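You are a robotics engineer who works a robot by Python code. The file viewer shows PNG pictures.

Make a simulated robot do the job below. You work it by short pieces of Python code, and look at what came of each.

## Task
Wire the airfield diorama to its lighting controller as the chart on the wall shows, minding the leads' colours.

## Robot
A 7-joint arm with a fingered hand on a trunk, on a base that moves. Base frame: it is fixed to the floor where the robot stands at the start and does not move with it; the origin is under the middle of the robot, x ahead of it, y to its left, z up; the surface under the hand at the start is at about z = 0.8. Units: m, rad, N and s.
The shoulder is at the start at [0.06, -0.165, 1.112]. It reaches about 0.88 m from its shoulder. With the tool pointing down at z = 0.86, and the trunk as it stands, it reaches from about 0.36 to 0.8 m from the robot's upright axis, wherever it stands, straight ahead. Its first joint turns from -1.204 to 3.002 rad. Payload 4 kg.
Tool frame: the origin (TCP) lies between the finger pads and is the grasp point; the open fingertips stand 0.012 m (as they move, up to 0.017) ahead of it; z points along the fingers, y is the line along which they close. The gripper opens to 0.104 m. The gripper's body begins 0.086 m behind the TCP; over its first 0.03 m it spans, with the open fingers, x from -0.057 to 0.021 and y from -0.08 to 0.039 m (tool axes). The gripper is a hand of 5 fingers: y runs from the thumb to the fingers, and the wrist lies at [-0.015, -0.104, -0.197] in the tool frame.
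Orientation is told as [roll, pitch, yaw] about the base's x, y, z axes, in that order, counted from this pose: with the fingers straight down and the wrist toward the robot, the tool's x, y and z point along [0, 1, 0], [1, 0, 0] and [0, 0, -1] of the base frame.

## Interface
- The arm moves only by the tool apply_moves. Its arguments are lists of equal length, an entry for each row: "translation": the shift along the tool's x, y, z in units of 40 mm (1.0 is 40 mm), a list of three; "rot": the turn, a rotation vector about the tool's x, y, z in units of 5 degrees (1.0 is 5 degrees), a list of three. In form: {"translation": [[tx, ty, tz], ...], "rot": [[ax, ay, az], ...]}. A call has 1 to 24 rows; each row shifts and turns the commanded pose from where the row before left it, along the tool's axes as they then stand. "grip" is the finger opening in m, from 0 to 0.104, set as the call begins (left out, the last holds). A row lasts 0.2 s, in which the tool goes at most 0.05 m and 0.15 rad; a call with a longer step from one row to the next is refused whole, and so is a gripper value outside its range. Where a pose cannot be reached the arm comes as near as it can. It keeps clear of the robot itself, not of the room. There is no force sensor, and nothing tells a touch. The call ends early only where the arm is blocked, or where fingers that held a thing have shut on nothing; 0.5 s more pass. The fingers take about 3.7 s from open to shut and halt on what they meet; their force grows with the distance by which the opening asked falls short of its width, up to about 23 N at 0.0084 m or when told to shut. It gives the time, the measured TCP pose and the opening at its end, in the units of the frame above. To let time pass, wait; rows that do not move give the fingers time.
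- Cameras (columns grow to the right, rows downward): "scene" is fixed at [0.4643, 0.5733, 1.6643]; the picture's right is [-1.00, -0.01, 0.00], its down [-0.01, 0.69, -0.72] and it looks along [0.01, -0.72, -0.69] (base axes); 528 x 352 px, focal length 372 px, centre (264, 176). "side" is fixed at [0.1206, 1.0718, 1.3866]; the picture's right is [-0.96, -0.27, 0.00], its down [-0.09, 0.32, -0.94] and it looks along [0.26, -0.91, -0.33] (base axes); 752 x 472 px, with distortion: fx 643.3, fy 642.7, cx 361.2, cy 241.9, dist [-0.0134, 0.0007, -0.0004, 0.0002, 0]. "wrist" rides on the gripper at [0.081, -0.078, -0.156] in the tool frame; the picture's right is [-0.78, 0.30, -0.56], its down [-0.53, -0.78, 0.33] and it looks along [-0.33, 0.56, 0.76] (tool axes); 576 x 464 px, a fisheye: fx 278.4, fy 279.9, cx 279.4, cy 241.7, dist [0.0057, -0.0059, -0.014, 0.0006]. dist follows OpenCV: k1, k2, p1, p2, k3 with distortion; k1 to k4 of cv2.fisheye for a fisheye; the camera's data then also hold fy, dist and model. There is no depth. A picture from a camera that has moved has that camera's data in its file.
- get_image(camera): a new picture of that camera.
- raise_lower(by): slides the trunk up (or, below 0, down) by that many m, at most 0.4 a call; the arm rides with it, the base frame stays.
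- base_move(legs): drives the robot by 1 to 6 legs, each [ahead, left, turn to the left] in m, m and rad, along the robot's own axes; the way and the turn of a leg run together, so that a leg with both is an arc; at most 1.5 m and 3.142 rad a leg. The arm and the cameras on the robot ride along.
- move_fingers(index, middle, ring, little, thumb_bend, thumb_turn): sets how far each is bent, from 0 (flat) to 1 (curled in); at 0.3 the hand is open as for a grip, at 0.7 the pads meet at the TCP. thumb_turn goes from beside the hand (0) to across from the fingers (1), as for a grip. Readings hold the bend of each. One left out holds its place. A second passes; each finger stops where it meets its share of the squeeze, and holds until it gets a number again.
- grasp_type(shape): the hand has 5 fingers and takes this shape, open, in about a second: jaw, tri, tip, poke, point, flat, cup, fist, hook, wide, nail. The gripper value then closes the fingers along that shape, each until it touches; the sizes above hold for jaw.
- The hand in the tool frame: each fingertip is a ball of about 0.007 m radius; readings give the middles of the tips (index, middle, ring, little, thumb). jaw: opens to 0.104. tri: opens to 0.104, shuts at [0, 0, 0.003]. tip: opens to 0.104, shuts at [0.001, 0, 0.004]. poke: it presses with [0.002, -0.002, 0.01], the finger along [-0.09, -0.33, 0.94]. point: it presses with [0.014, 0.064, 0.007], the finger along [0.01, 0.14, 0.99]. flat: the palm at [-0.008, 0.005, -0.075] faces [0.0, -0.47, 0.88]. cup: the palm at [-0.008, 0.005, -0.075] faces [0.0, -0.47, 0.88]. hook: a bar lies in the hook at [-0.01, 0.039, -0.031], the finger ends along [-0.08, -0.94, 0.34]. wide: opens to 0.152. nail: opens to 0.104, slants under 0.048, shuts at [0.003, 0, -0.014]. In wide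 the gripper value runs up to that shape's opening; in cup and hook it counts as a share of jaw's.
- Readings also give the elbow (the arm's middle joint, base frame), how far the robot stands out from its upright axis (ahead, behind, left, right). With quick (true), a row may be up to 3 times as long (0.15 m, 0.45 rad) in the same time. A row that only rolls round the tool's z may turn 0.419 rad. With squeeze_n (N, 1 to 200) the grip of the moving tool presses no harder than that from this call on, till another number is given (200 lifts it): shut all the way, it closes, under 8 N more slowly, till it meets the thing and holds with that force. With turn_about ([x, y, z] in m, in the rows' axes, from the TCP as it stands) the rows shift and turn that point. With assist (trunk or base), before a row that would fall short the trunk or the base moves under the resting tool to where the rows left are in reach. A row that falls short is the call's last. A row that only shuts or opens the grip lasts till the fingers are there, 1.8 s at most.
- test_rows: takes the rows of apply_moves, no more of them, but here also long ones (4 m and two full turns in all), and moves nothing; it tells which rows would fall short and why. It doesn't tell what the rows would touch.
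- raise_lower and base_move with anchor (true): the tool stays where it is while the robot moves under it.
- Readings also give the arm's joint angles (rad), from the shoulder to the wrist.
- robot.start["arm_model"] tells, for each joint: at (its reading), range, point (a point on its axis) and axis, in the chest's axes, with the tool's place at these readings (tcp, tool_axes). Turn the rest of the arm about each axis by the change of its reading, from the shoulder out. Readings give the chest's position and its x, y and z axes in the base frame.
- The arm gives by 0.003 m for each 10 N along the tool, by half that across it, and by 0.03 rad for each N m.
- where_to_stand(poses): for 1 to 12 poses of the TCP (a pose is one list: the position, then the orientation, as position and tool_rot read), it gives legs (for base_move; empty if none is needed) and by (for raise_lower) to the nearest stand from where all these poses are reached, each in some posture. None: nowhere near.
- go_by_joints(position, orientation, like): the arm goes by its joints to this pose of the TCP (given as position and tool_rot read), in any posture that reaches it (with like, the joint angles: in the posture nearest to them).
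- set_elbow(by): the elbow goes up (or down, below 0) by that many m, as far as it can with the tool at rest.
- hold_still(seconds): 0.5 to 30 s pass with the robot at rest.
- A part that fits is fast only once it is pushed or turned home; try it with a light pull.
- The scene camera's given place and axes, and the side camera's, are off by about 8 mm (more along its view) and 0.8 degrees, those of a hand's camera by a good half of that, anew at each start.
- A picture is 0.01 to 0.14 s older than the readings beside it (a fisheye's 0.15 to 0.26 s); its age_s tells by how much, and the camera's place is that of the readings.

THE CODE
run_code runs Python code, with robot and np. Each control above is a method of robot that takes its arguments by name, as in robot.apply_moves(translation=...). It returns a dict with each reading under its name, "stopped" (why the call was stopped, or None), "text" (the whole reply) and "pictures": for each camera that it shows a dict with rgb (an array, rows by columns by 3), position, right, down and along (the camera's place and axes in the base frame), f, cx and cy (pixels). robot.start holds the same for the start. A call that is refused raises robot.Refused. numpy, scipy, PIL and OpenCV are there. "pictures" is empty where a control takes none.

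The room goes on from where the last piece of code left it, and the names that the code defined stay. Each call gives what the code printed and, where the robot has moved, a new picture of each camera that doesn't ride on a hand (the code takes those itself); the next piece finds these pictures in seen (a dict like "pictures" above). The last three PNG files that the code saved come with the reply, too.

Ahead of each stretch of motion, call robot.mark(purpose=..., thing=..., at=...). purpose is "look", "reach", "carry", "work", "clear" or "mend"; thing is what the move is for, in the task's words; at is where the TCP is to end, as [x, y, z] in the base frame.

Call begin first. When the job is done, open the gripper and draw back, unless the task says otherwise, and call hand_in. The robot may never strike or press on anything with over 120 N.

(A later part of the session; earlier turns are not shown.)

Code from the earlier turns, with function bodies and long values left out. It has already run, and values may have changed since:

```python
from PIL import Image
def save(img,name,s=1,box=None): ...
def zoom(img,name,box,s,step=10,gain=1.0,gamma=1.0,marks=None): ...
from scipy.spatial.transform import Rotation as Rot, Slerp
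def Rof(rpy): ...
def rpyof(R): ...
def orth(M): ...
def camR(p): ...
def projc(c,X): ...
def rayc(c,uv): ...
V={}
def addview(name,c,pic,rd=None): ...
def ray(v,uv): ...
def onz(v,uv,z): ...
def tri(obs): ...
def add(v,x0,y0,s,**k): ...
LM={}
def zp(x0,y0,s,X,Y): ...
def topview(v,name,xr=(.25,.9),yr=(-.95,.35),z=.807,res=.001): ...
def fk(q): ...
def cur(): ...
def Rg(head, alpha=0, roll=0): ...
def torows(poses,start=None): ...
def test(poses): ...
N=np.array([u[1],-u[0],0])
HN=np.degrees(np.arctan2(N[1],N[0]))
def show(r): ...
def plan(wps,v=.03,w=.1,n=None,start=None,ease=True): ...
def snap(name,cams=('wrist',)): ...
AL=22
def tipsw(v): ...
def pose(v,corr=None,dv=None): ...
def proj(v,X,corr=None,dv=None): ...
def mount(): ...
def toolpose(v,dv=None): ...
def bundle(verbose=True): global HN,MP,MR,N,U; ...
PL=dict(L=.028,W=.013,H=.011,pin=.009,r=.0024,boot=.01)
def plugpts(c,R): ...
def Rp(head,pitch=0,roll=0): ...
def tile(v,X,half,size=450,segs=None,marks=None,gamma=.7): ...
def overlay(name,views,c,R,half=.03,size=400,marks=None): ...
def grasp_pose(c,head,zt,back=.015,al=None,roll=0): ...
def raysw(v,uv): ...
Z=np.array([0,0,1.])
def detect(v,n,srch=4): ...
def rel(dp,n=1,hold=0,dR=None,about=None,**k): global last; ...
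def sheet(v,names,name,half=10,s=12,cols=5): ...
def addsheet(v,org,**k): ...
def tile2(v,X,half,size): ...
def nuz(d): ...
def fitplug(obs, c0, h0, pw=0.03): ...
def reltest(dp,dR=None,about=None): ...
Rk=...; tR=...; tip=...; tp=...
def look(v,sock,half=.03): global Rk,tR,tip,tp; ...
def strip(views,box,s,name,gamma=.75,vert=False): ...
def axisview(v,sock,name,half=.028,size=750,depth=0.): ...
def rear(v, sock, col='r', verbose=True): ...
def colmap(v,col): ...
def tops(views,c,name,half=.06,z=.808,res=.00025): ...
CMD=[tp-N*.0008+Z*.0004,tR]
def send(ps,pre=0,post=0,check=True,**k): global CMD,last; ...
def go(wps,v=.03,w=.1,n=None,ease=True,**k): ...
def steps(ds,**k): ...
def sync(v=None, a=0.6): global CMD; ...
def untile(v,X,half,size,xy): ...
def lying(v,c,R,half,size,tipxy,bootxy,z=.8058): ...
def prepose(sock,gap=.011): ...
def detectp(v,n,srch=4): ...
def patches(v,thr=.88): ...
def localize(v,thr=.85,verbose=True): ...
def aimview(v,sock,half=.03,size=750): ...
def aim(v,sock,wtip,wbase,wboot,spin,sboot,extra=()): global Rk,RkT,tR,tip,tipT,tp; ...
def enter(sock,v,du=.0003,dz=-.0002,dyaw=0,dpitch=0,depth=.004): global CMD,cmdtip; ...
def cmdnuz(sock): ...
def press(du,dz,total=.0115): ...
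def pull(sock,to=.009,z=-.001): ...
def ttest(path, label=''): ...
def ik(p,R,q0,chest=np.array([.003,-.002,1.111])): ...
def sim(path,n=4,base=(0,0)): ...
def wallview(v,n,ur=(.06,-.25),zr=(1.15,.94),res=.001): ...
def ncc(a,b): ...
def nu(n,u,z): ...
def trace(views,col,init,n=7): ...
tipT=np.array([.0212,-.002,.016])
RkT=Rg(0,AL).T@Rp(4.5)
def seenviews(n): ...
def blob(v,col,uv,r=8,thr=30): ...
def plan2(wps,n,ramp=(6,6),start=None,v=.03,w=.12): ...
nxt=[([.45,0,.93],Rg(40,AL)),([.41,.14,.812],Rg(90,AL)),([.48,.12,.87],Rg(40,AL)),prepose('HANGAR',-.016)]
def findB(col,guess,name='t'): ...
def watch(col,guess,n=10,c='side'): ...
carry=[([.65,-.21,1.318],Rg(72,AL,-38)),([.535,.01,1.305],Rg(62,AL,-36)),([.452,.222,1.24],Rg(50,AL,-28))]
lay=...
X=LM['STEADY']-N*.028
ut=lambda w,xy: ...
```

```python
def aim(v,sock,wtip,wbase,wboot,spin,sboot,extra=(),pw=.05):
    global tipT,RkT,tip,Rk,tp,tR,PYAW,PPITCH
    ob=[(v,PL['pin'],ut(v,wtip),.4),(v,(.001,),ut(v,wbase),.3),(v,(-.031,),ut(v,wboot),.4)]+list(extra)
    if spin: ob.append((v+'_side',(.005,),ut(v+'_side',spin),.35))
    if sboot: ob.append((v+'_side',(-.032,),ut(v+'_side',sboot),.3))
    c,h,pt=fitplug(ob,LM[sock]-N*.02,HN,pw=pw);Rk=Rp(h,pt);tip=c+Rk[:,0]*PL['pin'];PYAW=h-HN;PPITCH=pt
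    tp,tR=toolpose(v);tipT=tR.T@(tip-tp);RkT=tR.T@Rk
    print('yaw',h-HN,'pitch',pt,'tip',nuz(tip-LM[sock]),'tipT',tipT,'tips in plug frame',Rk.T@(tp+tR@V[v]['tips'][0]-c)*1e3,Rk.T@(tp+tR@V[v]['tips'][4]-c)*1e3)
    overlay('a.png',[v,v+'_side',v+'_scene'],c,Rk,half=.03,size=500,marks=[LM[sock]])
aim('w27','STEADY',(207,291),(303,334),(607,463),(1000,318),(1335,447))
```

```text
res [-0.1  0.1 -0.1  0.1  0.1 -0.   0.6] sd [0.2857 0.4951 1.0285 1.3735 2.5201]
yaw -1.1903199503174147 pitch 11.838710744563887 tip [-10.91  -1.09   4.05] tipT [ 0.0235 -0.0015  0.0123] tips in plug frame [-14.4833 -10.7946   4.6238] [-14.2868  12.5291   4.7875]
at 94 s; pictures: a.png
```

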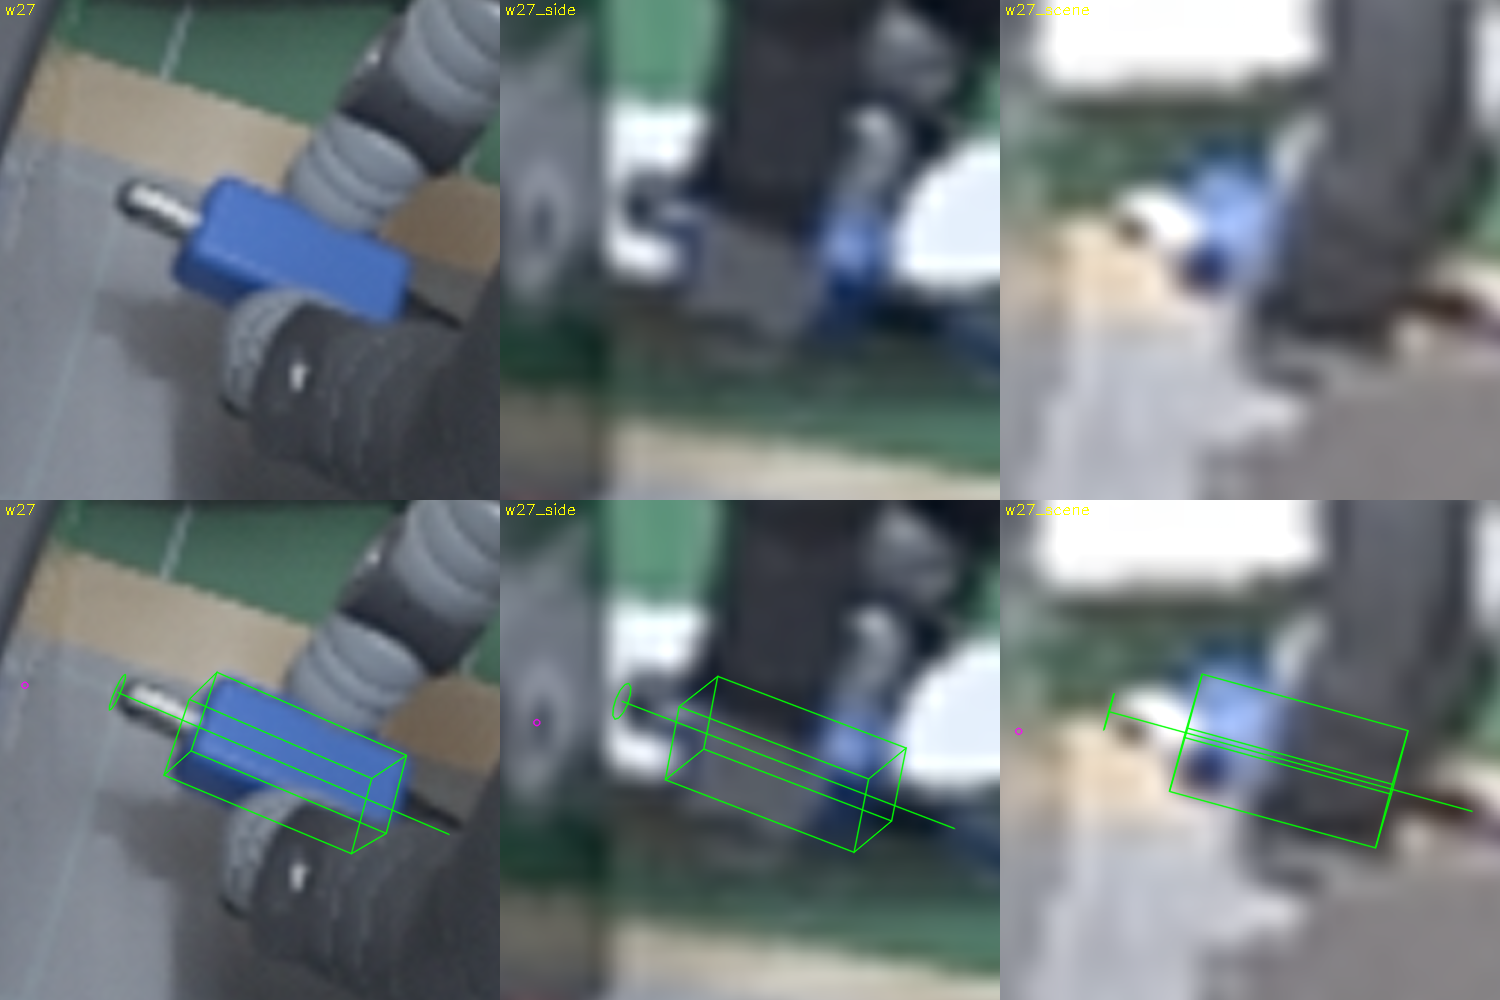

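```python
def lineup(sock,v,s=-.006,du=.0005,dz=-.0003,dyaw=0,dpitch=0,n=3):
    sync(v,1.0);R=Rot.from_rotvec(Z*np.radians(dyaw)-U*np.radians(dpitch)).as_matrix()@CMD[1]
    print('axis after',nuz((R@RkT)[:,0]))
    go([(LM[sock]+N*s+U*du+Z*dz-R@tipT,R)],n=n,grip=0.0,squeeze_n=200)
lineup('STEADY','w27',dpitch=-11.3,dyaw=-.5)
look('w28','STEADY')
axisview('w28','STEADY','b.png',depth=.0155,half=.035)
```

```text
axis after [999.53 -28.99   9.46]
t 94.6 pos [0.5174, -0.1814, 0.852] rot [0.182, -0.015, -1.783] grip 0.0078 stopped None
 q [1.936, 0.464, -2.265, 1.792, -1.607, 1.637, -0.084] elbow [0.3539, -0.302, 1.208] chest [0.0024, -0.0028, 1.1117]
 bend [0.67, 1.0, 1.0, 1.0, 0.67, 1.0] tips [[0.0013, 0.0106, 0.0037], [-0.0082, -0.0031, -0.0594], [-0.0254, -0.004, -0.0651], [-0.0376, -0.0055, -0.0705], [0.0004, -0.0127, 0.0031]]
 rows 3 meas-cmd NUZ [1.27 0.8  0.5 ] deg [ 0.12  0.29 -0.06]
w28 ['T1', 'T2', 'T3', 'T4'] max res px 0.26 tool [ 0.5166 -0.1807  0.8521] read [ 0.5174 -0.1814  0.852 ] tool-cmd [0.42 1.38 0.62]
tip if rigid [-5.62  1.88  0.21] axis [999.57 -28.93   4.91]
at 95 s; pictures: scene, side, a.png, b.png
```

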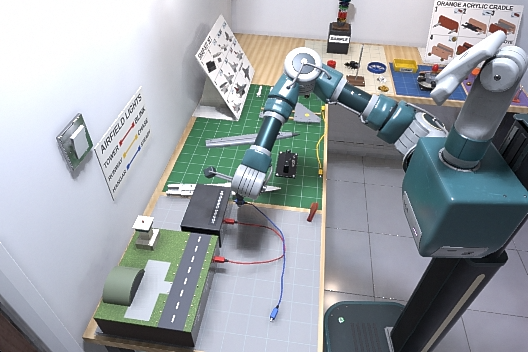

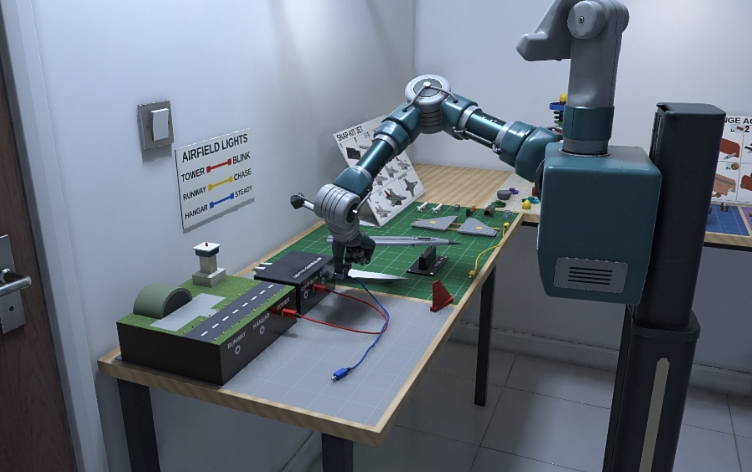

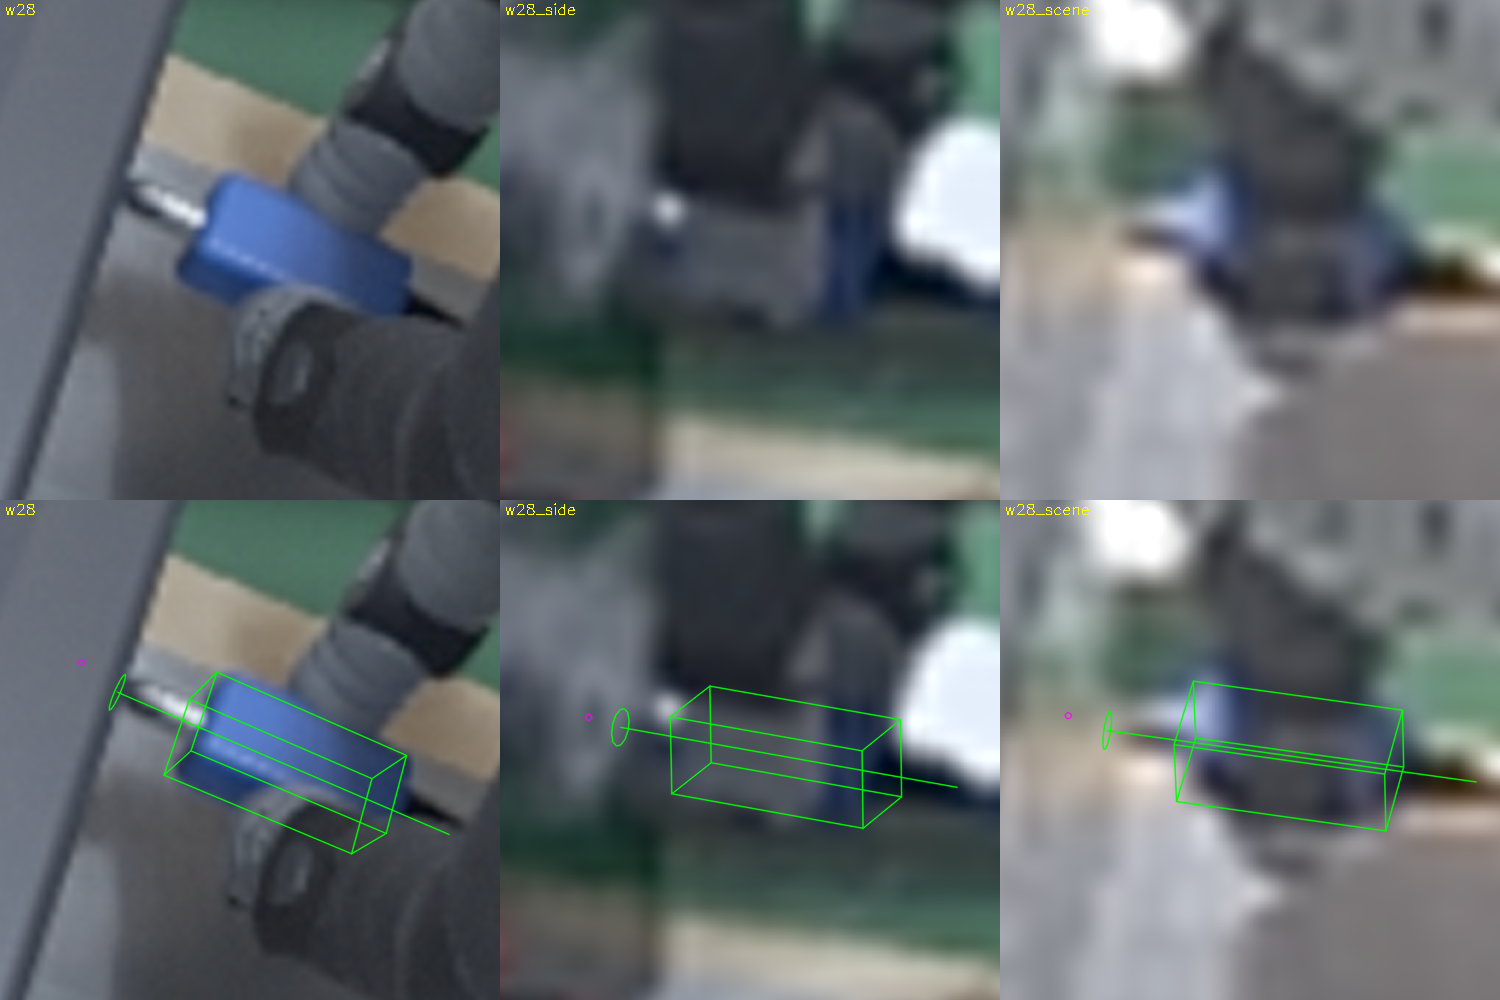

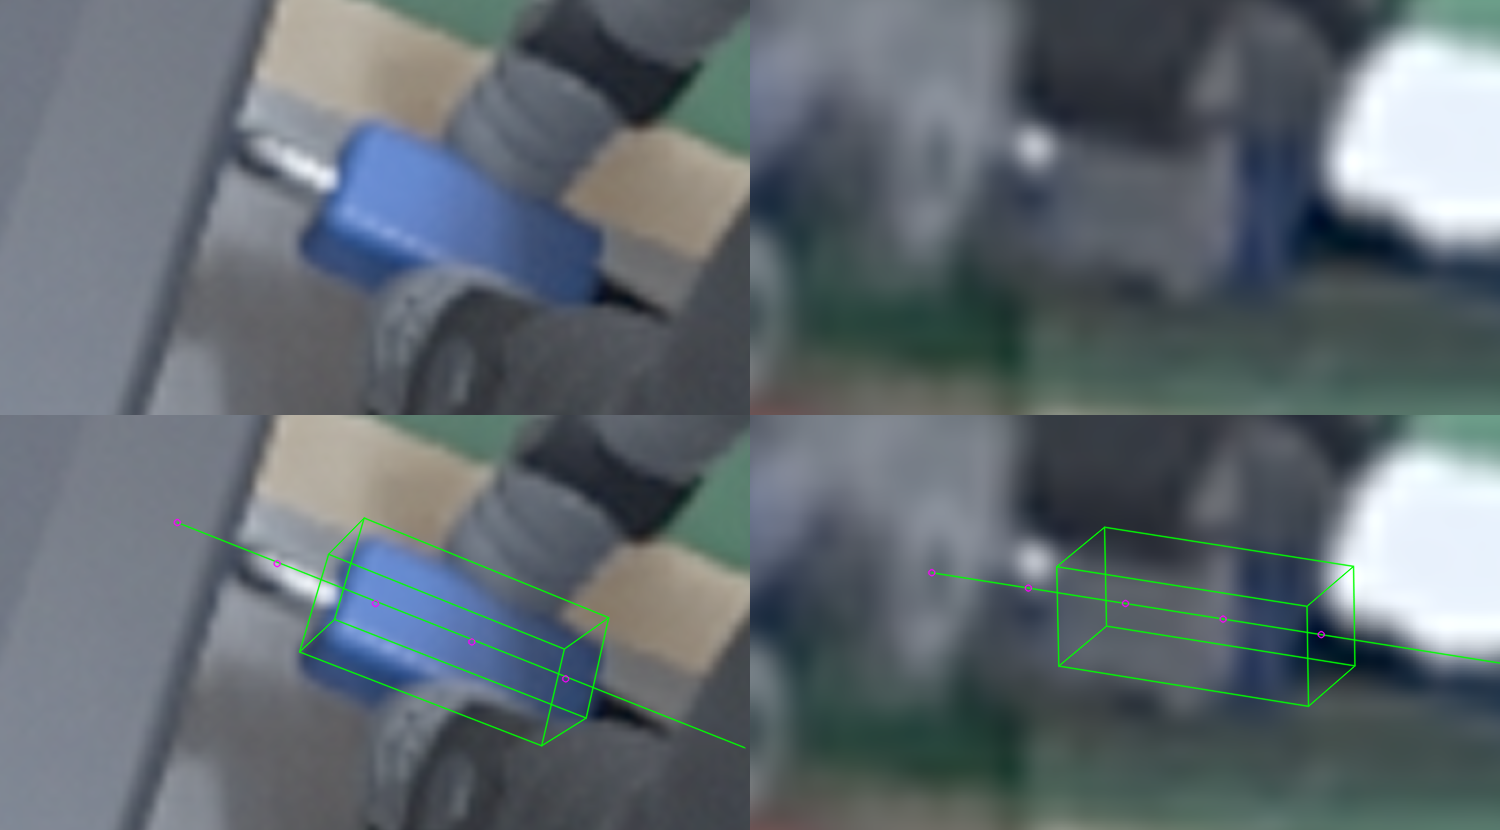

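```python
look('w29','STEADY')
axisview('w29','STEADY','b.png',depth=.0155,half=.035)
X=LM['BLINK'];Image.fromarray(np.hstack([tile(w,X-N*.02,.03,500,[(X,X-N*.06)]+plugpts(X,Rp(HN))[:12]) for w in('w20','w27','w29')])).save('c.png')
```

```text
w29 ['T1', 'T2', 'T3', 'T4'] max res px 0.26 tool [ 0.5166 -0.1807  0.8521] read [ 0.5174 -0.1814  0.852 ] tool-cmd [0.42 1.38 0.62]
tip if rigid [-5.62  1.88  0.21] axis [999.57 -28.91   4.91]
at 95 s; pictures: a.png, b.png, c.png
```

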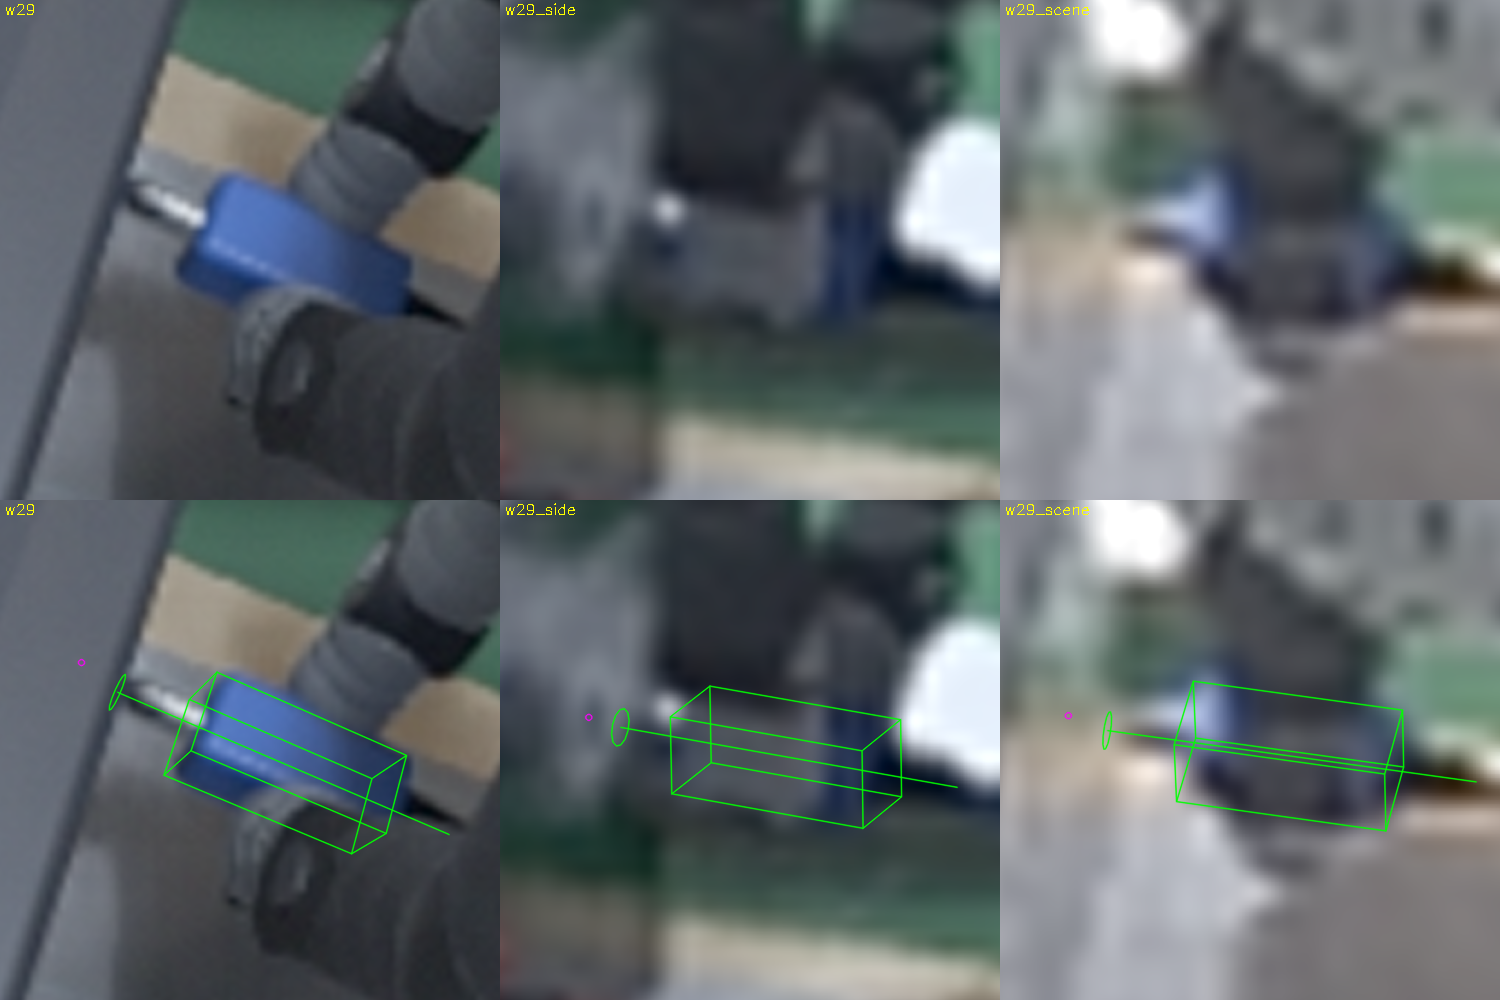

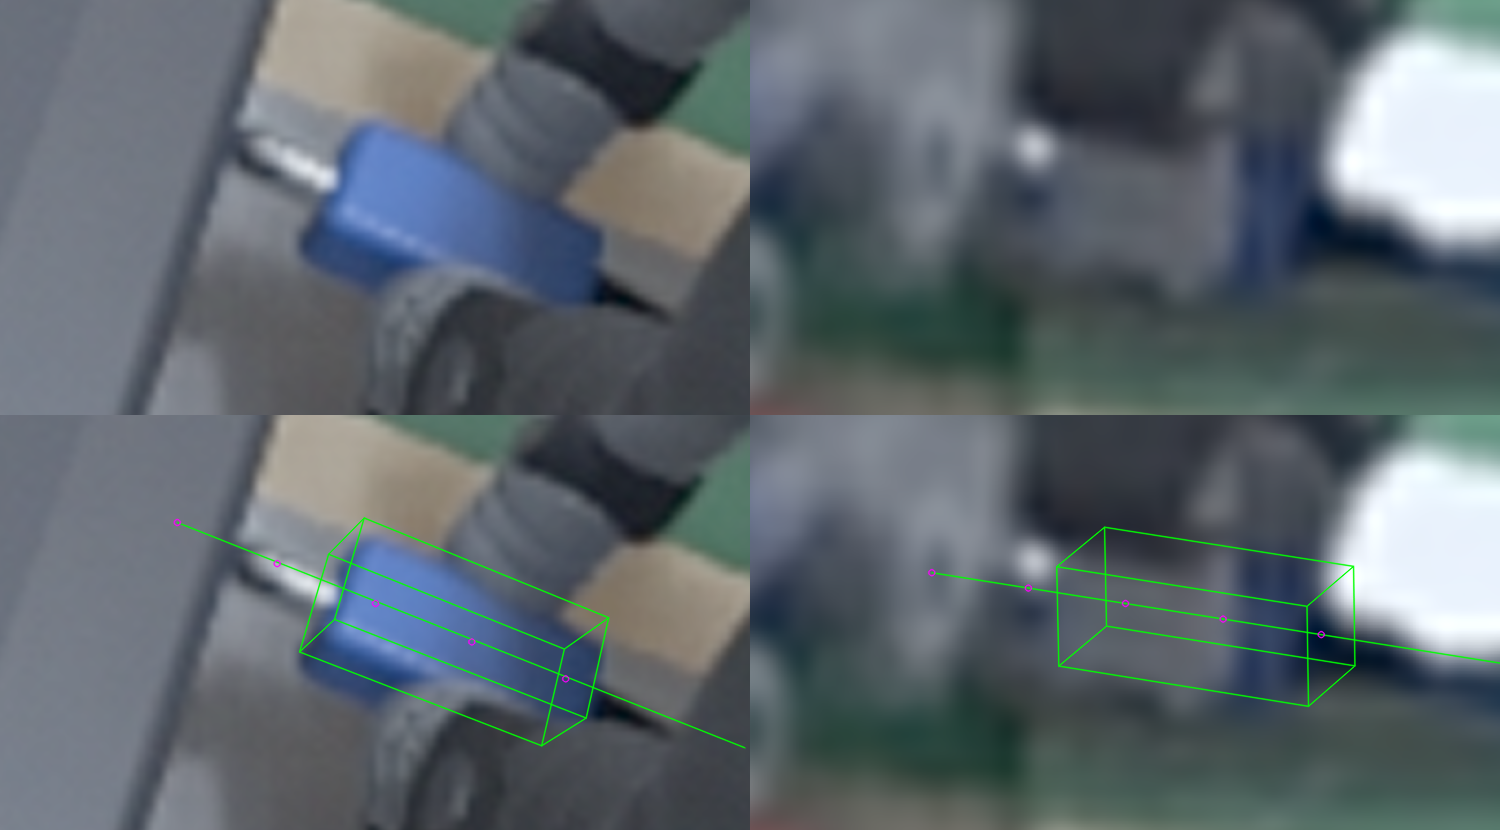

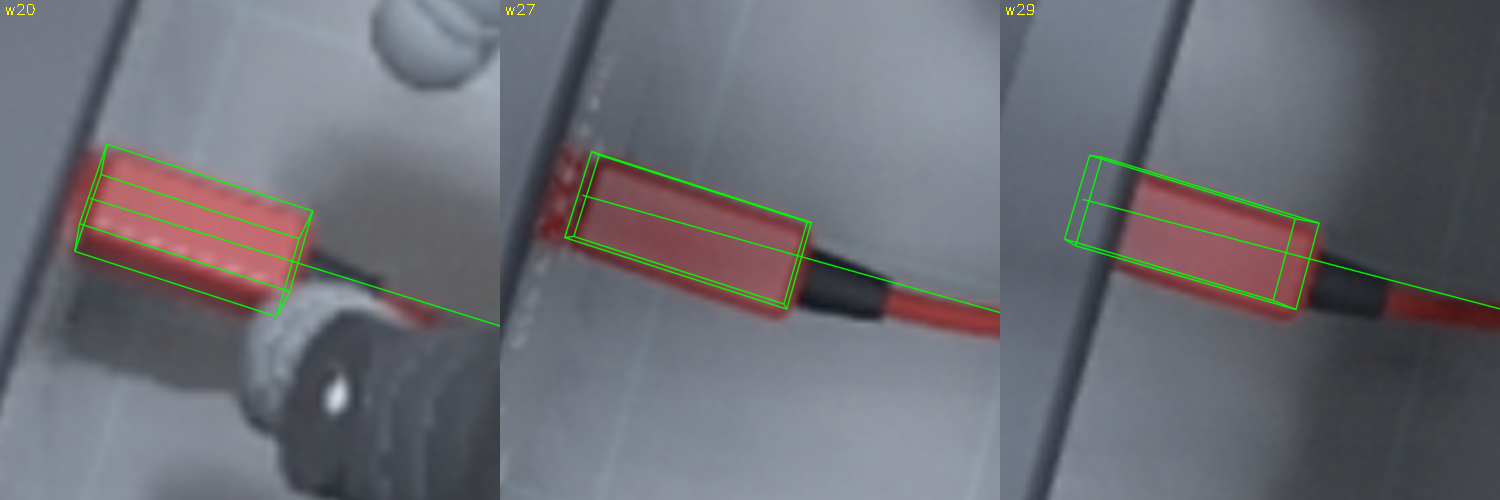

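```python
robot.mark(purpose='work',thing='blue plug into STEADY',at=(CMD[0]+N*.016).tolist())
sync('w29',1.0)
steps([N*.0025-U*.0004-Z*.0004,N*.0025,N*.0025,N*.002])
look('w30','STEADY');print('cmd',cmdnuz('STEADY'));rear('w29','STEADY','b');rear('w30','STEADY','b')
axisview('w30','STEADY','b.png',depth=.007)
strip(['w29','w30'],(230,265,310,310),9,'c.png')
```

```text
t 95.8 pos [0.5239, -0.1841, 0.852] rot [0.186, -0.018, -1.784] grip 0.0073 stopped None
 q [1.929, 0.459, -2.265, 1.756, -1.609, 1.637, -0.112] elbow [0.3553, -0.2988, 1.2078] chest [0.0033, -0.0024, 1.112]
 bend [0.67, 1.0, 1.0, 1.0, 0.67, 1.0] tips [[0.0046, 0.0102, 0.004], [-0.0082, -0.0031, -0.0594], [-0.0254, -0.004, -0.0651], [-0.0376, -0.0055, -0.0705], [0.0014, -0.01, 0.0037]]
 rows 4 meas-cmd NUZ [-1.85 -2.01  0.28] deg [-0.15 -0.15 -0.12]
w30 ['T1', 'T2', 'T3', 'T4'] max res px 0.24 tool [ 0.5244 -0.1835  0.8523] read [ 0.5239 -0.1841  0.852 ] tool-cmd [-1.43 -1.3   0.54]
tip if rigid [2.47 0.12 0.39] axis [999.5  -31.03   6.78]
cmd [ 3.88  1.48 -0.19]
w29 rear edge mm [30.4 31.4 31.9 32.2 32.6]
w30 rear edge mm [31.5 31.6 31.6 31.6 31.7]
at 96 s; pictures: scene, side, a.png, b.png, c.png
```

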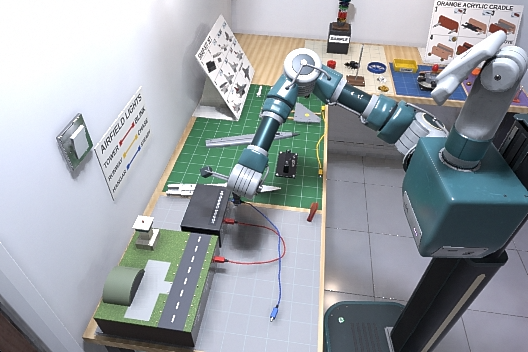

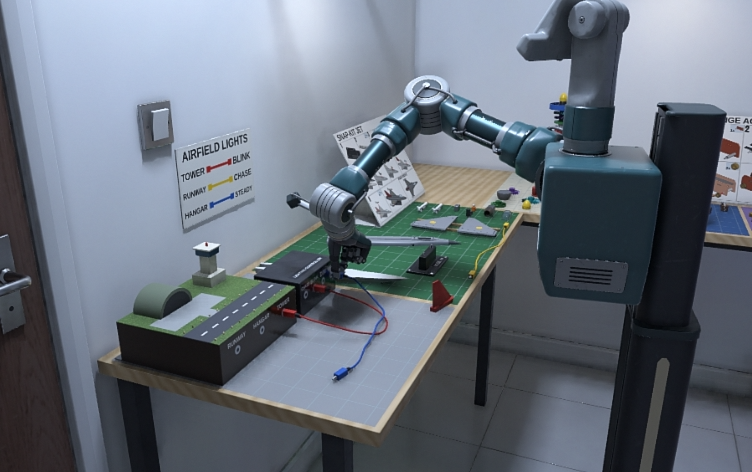

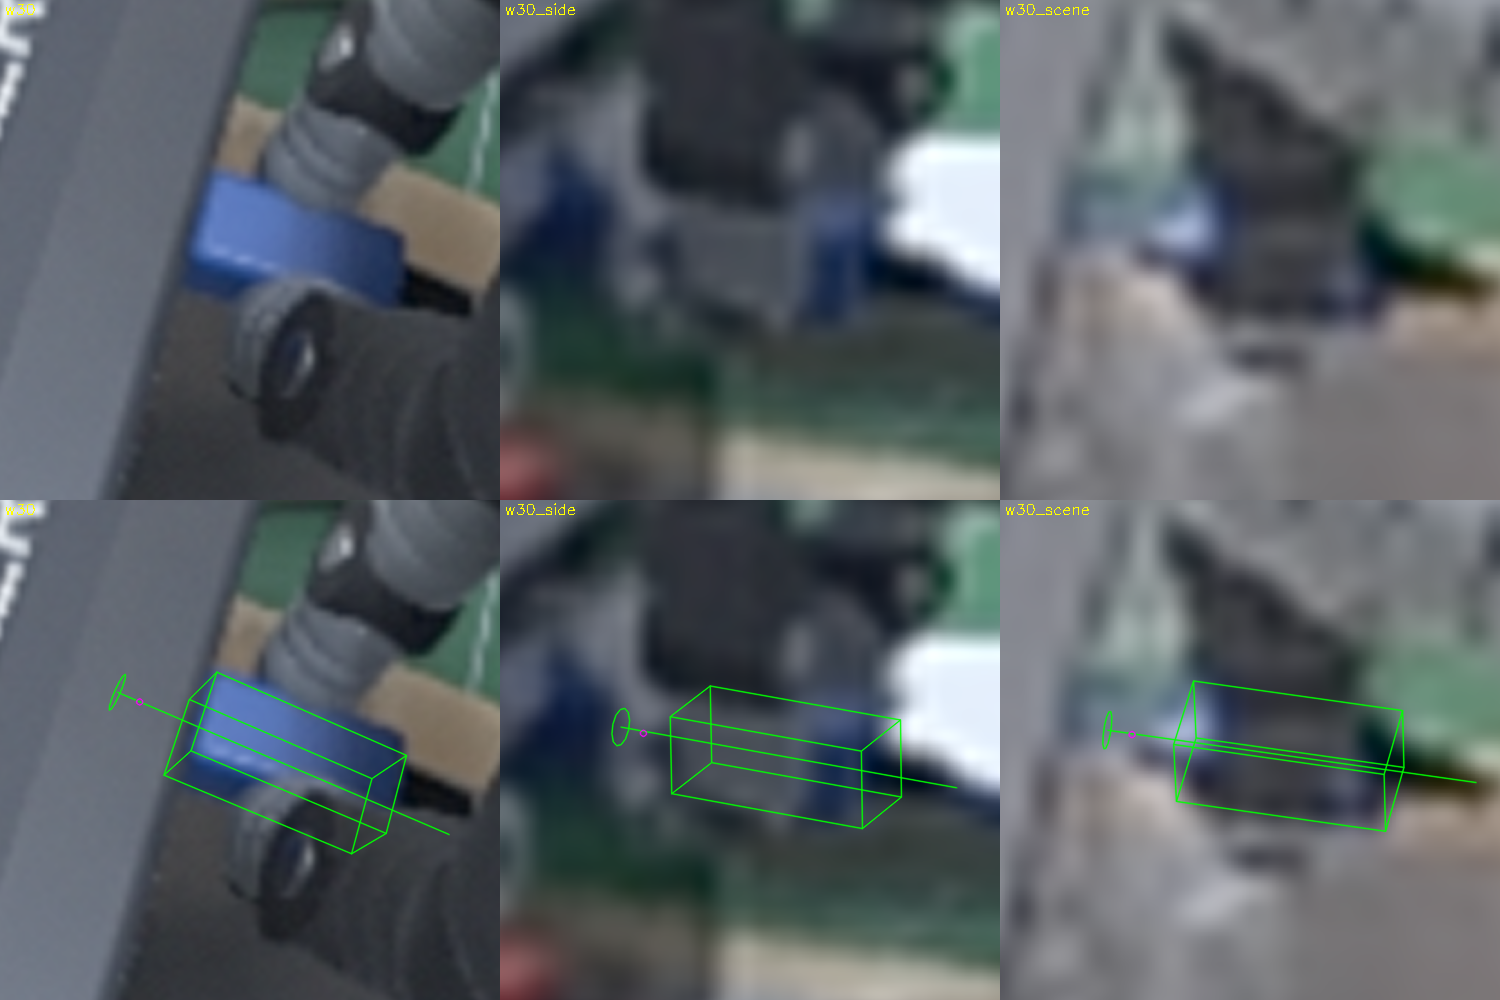

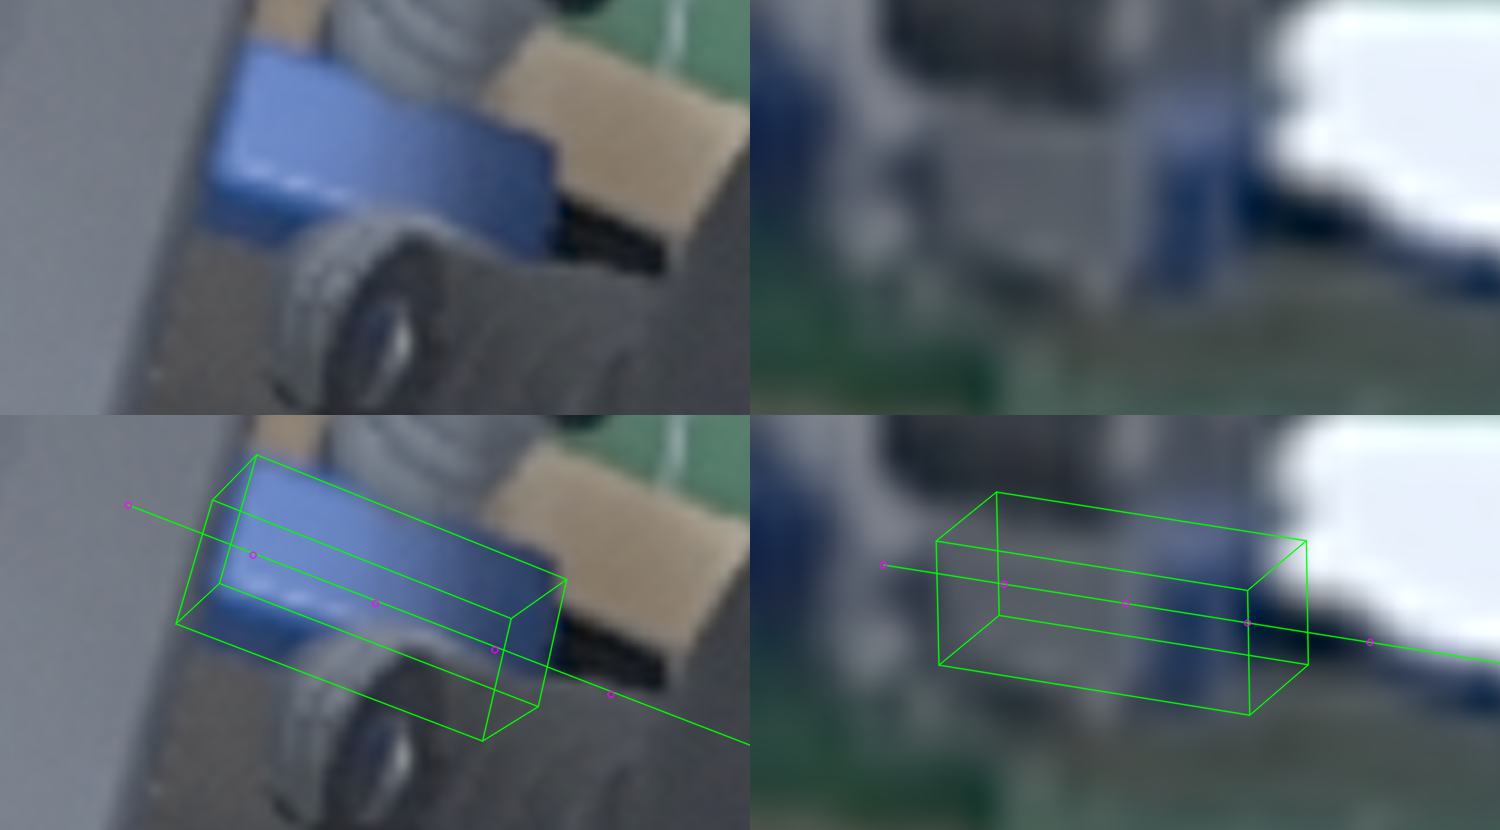

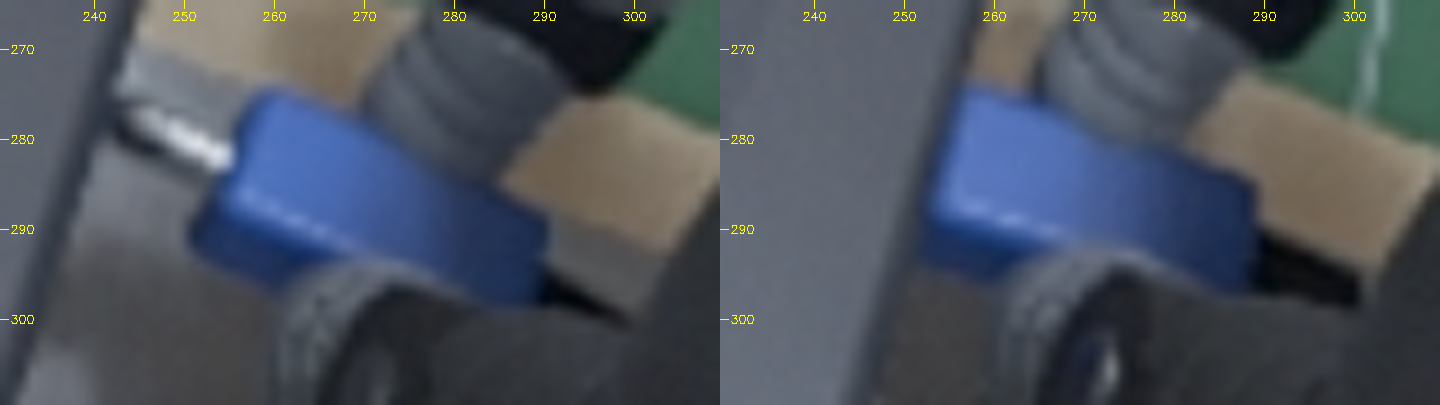

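```python
press(.0016,-.0002,total=.0108)
look('w31','STEADY');print('cmd',cmdnuz('STEADY'));rear('w31','STEADY','b')
axisview('w31','STEADY','a.png',depth=.0)
```

```text
t 97.9 pos [0.533, -0.1847, 0.8519] rot [0.18, -0.018, -1.784] grip 0.0061 stopped None
 q [1.916, 0.447, -2.264, 1.712, -1.609, 1.634, -0.141] elbow [0.3603, -0.2993, 1.2059] chest [0.001, -0.0028, 1.1115]
 bend [0.67, 1.0, 1.0, 1.0, 0.67, 1.0] tips [[0.0016, 0.0102, 0.0043], [-0.0082, -0.0031, -0.0594], [-0.0254, -0.004, -0.0651], [-0.0376, -0.0055, -0.0705], [-0.0004, -0.0102, 0.0017]]
 rows 7 meas-cmd NUZ [-3.55 -3.01  1.38] deg [-0.08  0.18 -0.13]
w31 ['T1', 'T2', 'T3', 'T4'] max res px 0.25 tool [ 0.533  -0.1832  0.8514] read [ 0.533  -0.1847  0.8519] tool-cmd [-3.77 -1.49  0.93]
tip if rigid [10.88  1.54 -0.55] axis [999.54 -30.26   1.53]
cmd [14.68  3.08 -1.39]
w31 rear edge mm [27.2 27.3 27.3 27.3 27.1]
at 98 s; pictures: scene, side, a.png
```

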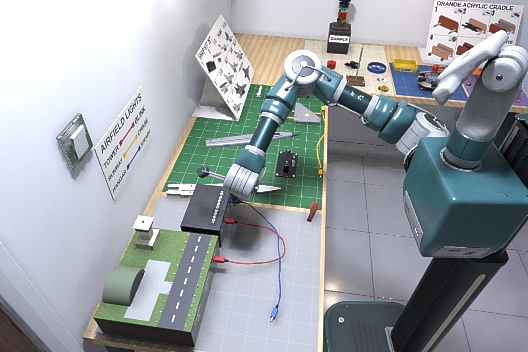

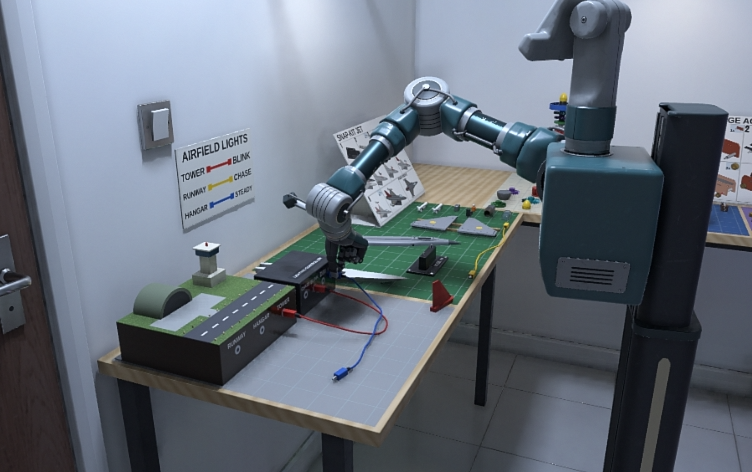

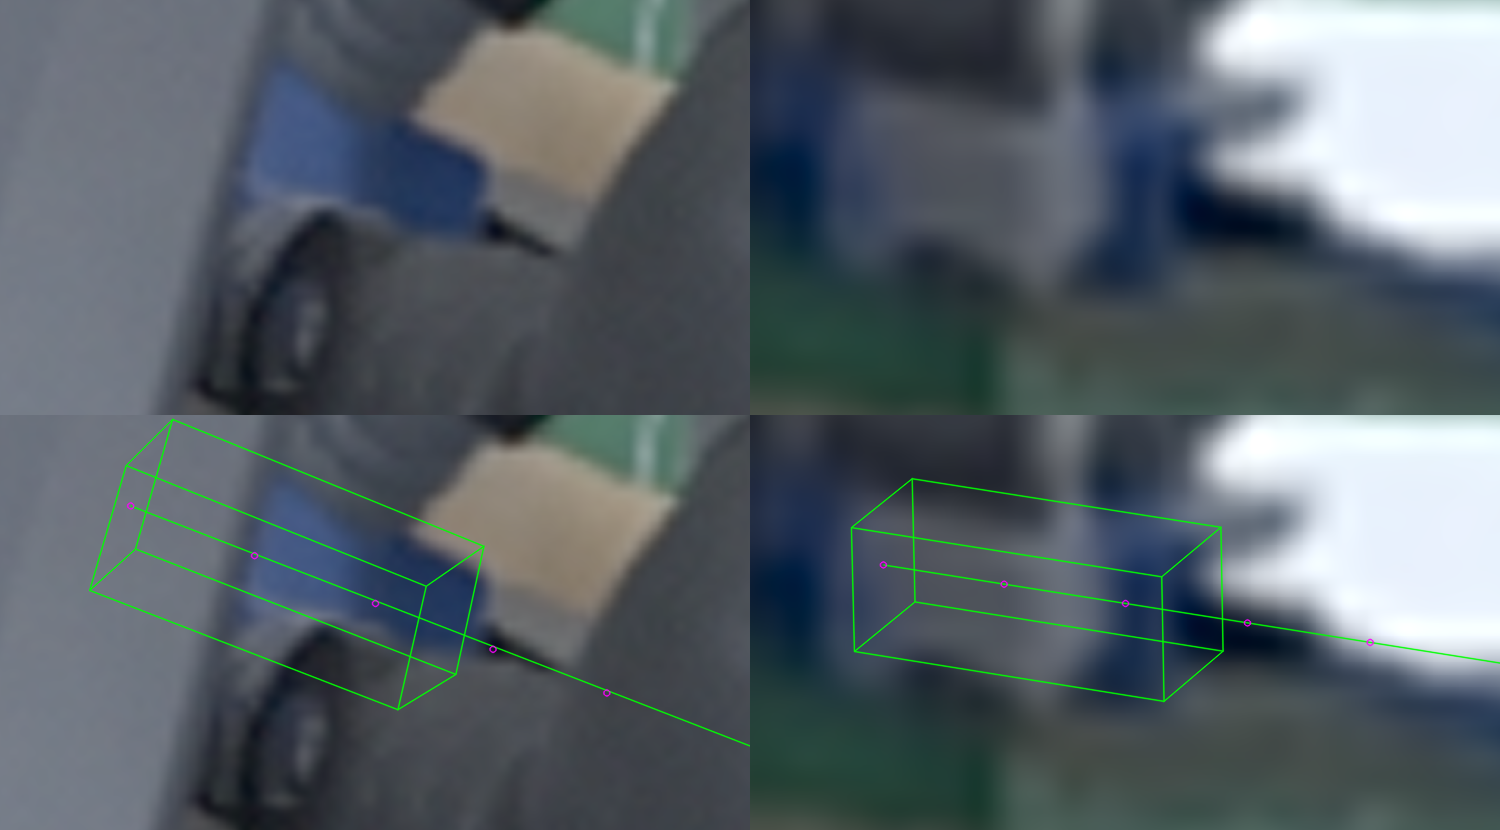

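```python
steps([N*.0012-U*.0008,N*.0013])
look('w32','STEADY');print('cmd',cmdnuz('STEADY'));rear('w32','STEADY','b');rear('w32','BLINK','r')
axisview('w32','STEADY','a.png',depth=.0)
```

```text
t 98.7 pos [0.5334, -0.1841, 0.8518] rot [0.177, -0.02, -1.783] grip 0.0062 stopped None
 q [1.915, 0.447, -2.264, 1.705, -1.607, 1.634, -0.148] elbow [0.3615, -0.2968, 1.205] chest [0.0005, -0.0028, 1.1115]
 bend [0.67, 1.0, 1.0, 1.0, 0.67, 1.0] tips [[0.0016, 0.0102, 0.0043], [-0.0082, -0.0031, -0.0594], [-0.0254, -0.004, -0.0651], [-0.0376, -0.0055, -0.0705], [-0.0006, -0.0101, 0.0024]]
 rows 2 meas-cmd NUZ [-5.73 -1.57  1.28] deg [-0.16  0.38 -0.07]
w32 ['T1', 'T2', 'T3', 'T4'] max res px 0.24 tool [ 0.5341 -0.184   0.8511] read [ 0.5334 -0.1841  0.8518] tool-cmd [-5.08 -1.34  0.58]
tip if rigid [12.05  0.88 -0.97] axis [999.54 -30.22  -1.08]
cmd [17.18  2.28 -1.39]
w32 rear edge mm [26.6 26.6 26.7 26.8 26.6]
w32 rear edge mm [26.2 49.9 49.9 49.9 47. ]
at 99 s; pictures: scene, side, a.png
```

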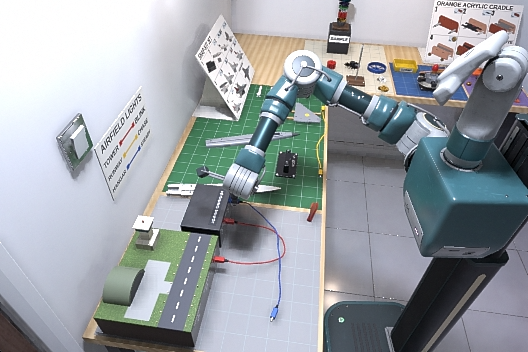

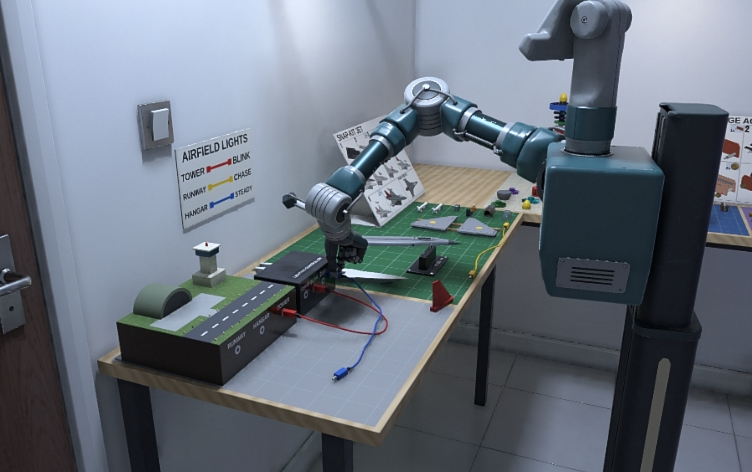

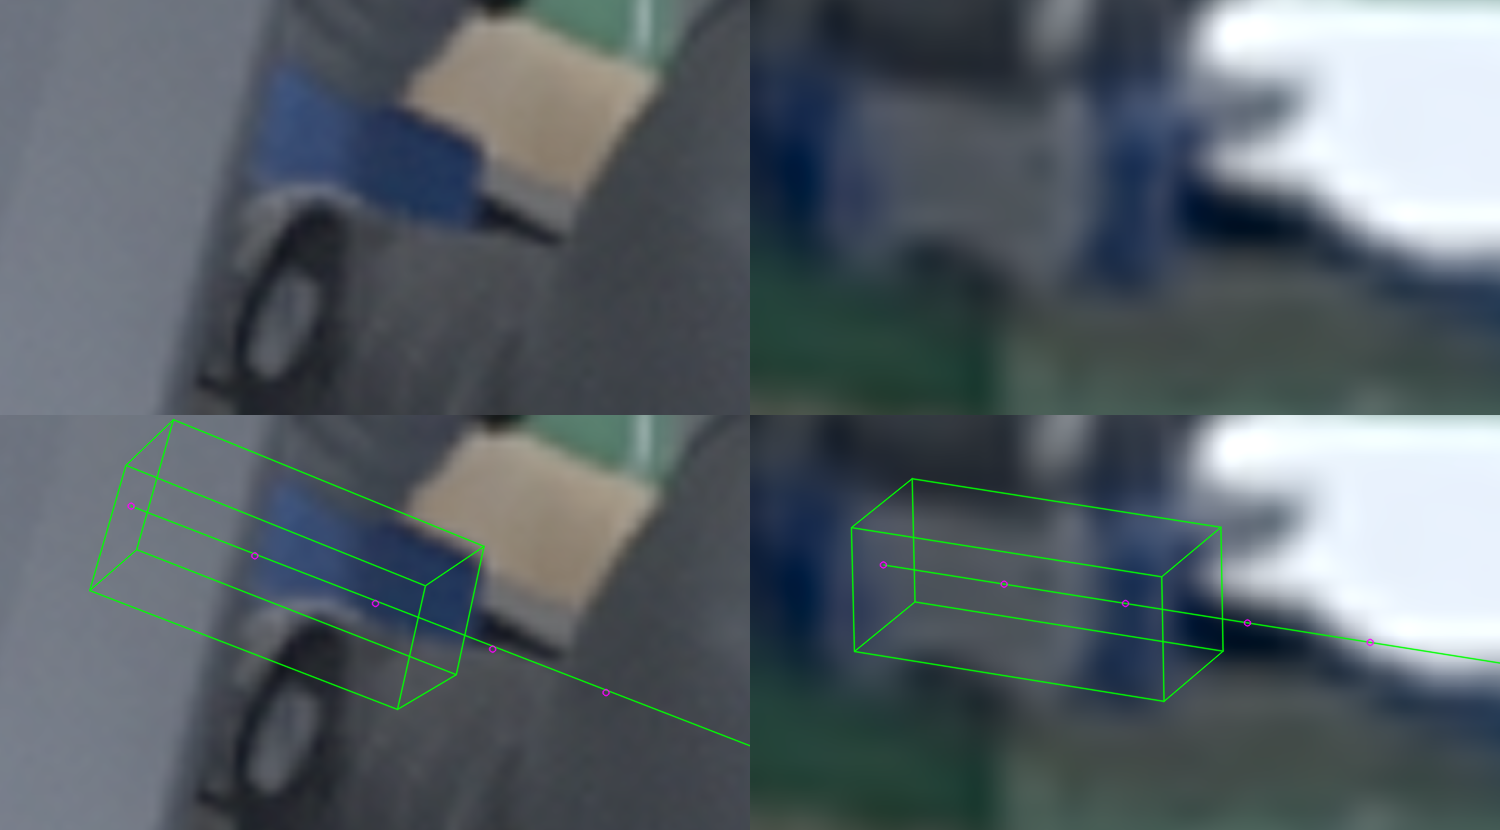

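```python
steps([N*.0012+Z*.0002])
look('w33','STEADY');print('cmd',cmdnuz('STEADY'));rear('w33','STEADY','b');rear('w33','BLINK','r')
axisview('w33','STEADY','a.png',depth=.0)
```

```text
t 99.2 pos [0.5336, -0.1841, 0.8518] rot [0.175, -0.02, -1.783] grip 0.0062 stopped None
 q [1.913, 0.445, -2.264, 1.703, -1.607, 1.634, -0.152] elbow [0.3615, -0.2968, 1.205] chest [0.0004, -0.0015, 1.1122]
 bend [0.67, 1.0, 1.0, 1.0, 0.67, 1.0] tips [[0.0016, 0.0102, 0.0043], [-0.0082, -0.0031, -0.0594], [-0.0254, -0.004, -0.0651], [-0.0376, -0.0055, -0.0705], [-0.0006, -0.0101, 0.0024]]
 rows 1 meas-cmd NUZ [-6.73 -1.54  1.08] deg [-0.13  0.49 -0.08]
w33 ['T1', 'T2', 'T3', 'T4'] max res px 0.24 tool [ 0.5341 -0.184   0.8512] read [ 0.5336 -0.1841  0.8518] tool-cmd [-6.29 -1.34  0.48]
tip if rigid [12.03  0.88 -0.9 ] axis [999.54 -30.24  -2.61]
cmd [18.38  2.28 -1.19]
w33 rear edge mm [26.6 26.6 26.8 26.8 26.6]
w33 rear edge mm [26.2 49.9 49.9 49.9 47.1]
at 99 s; pictures: scene, side, a.png
```

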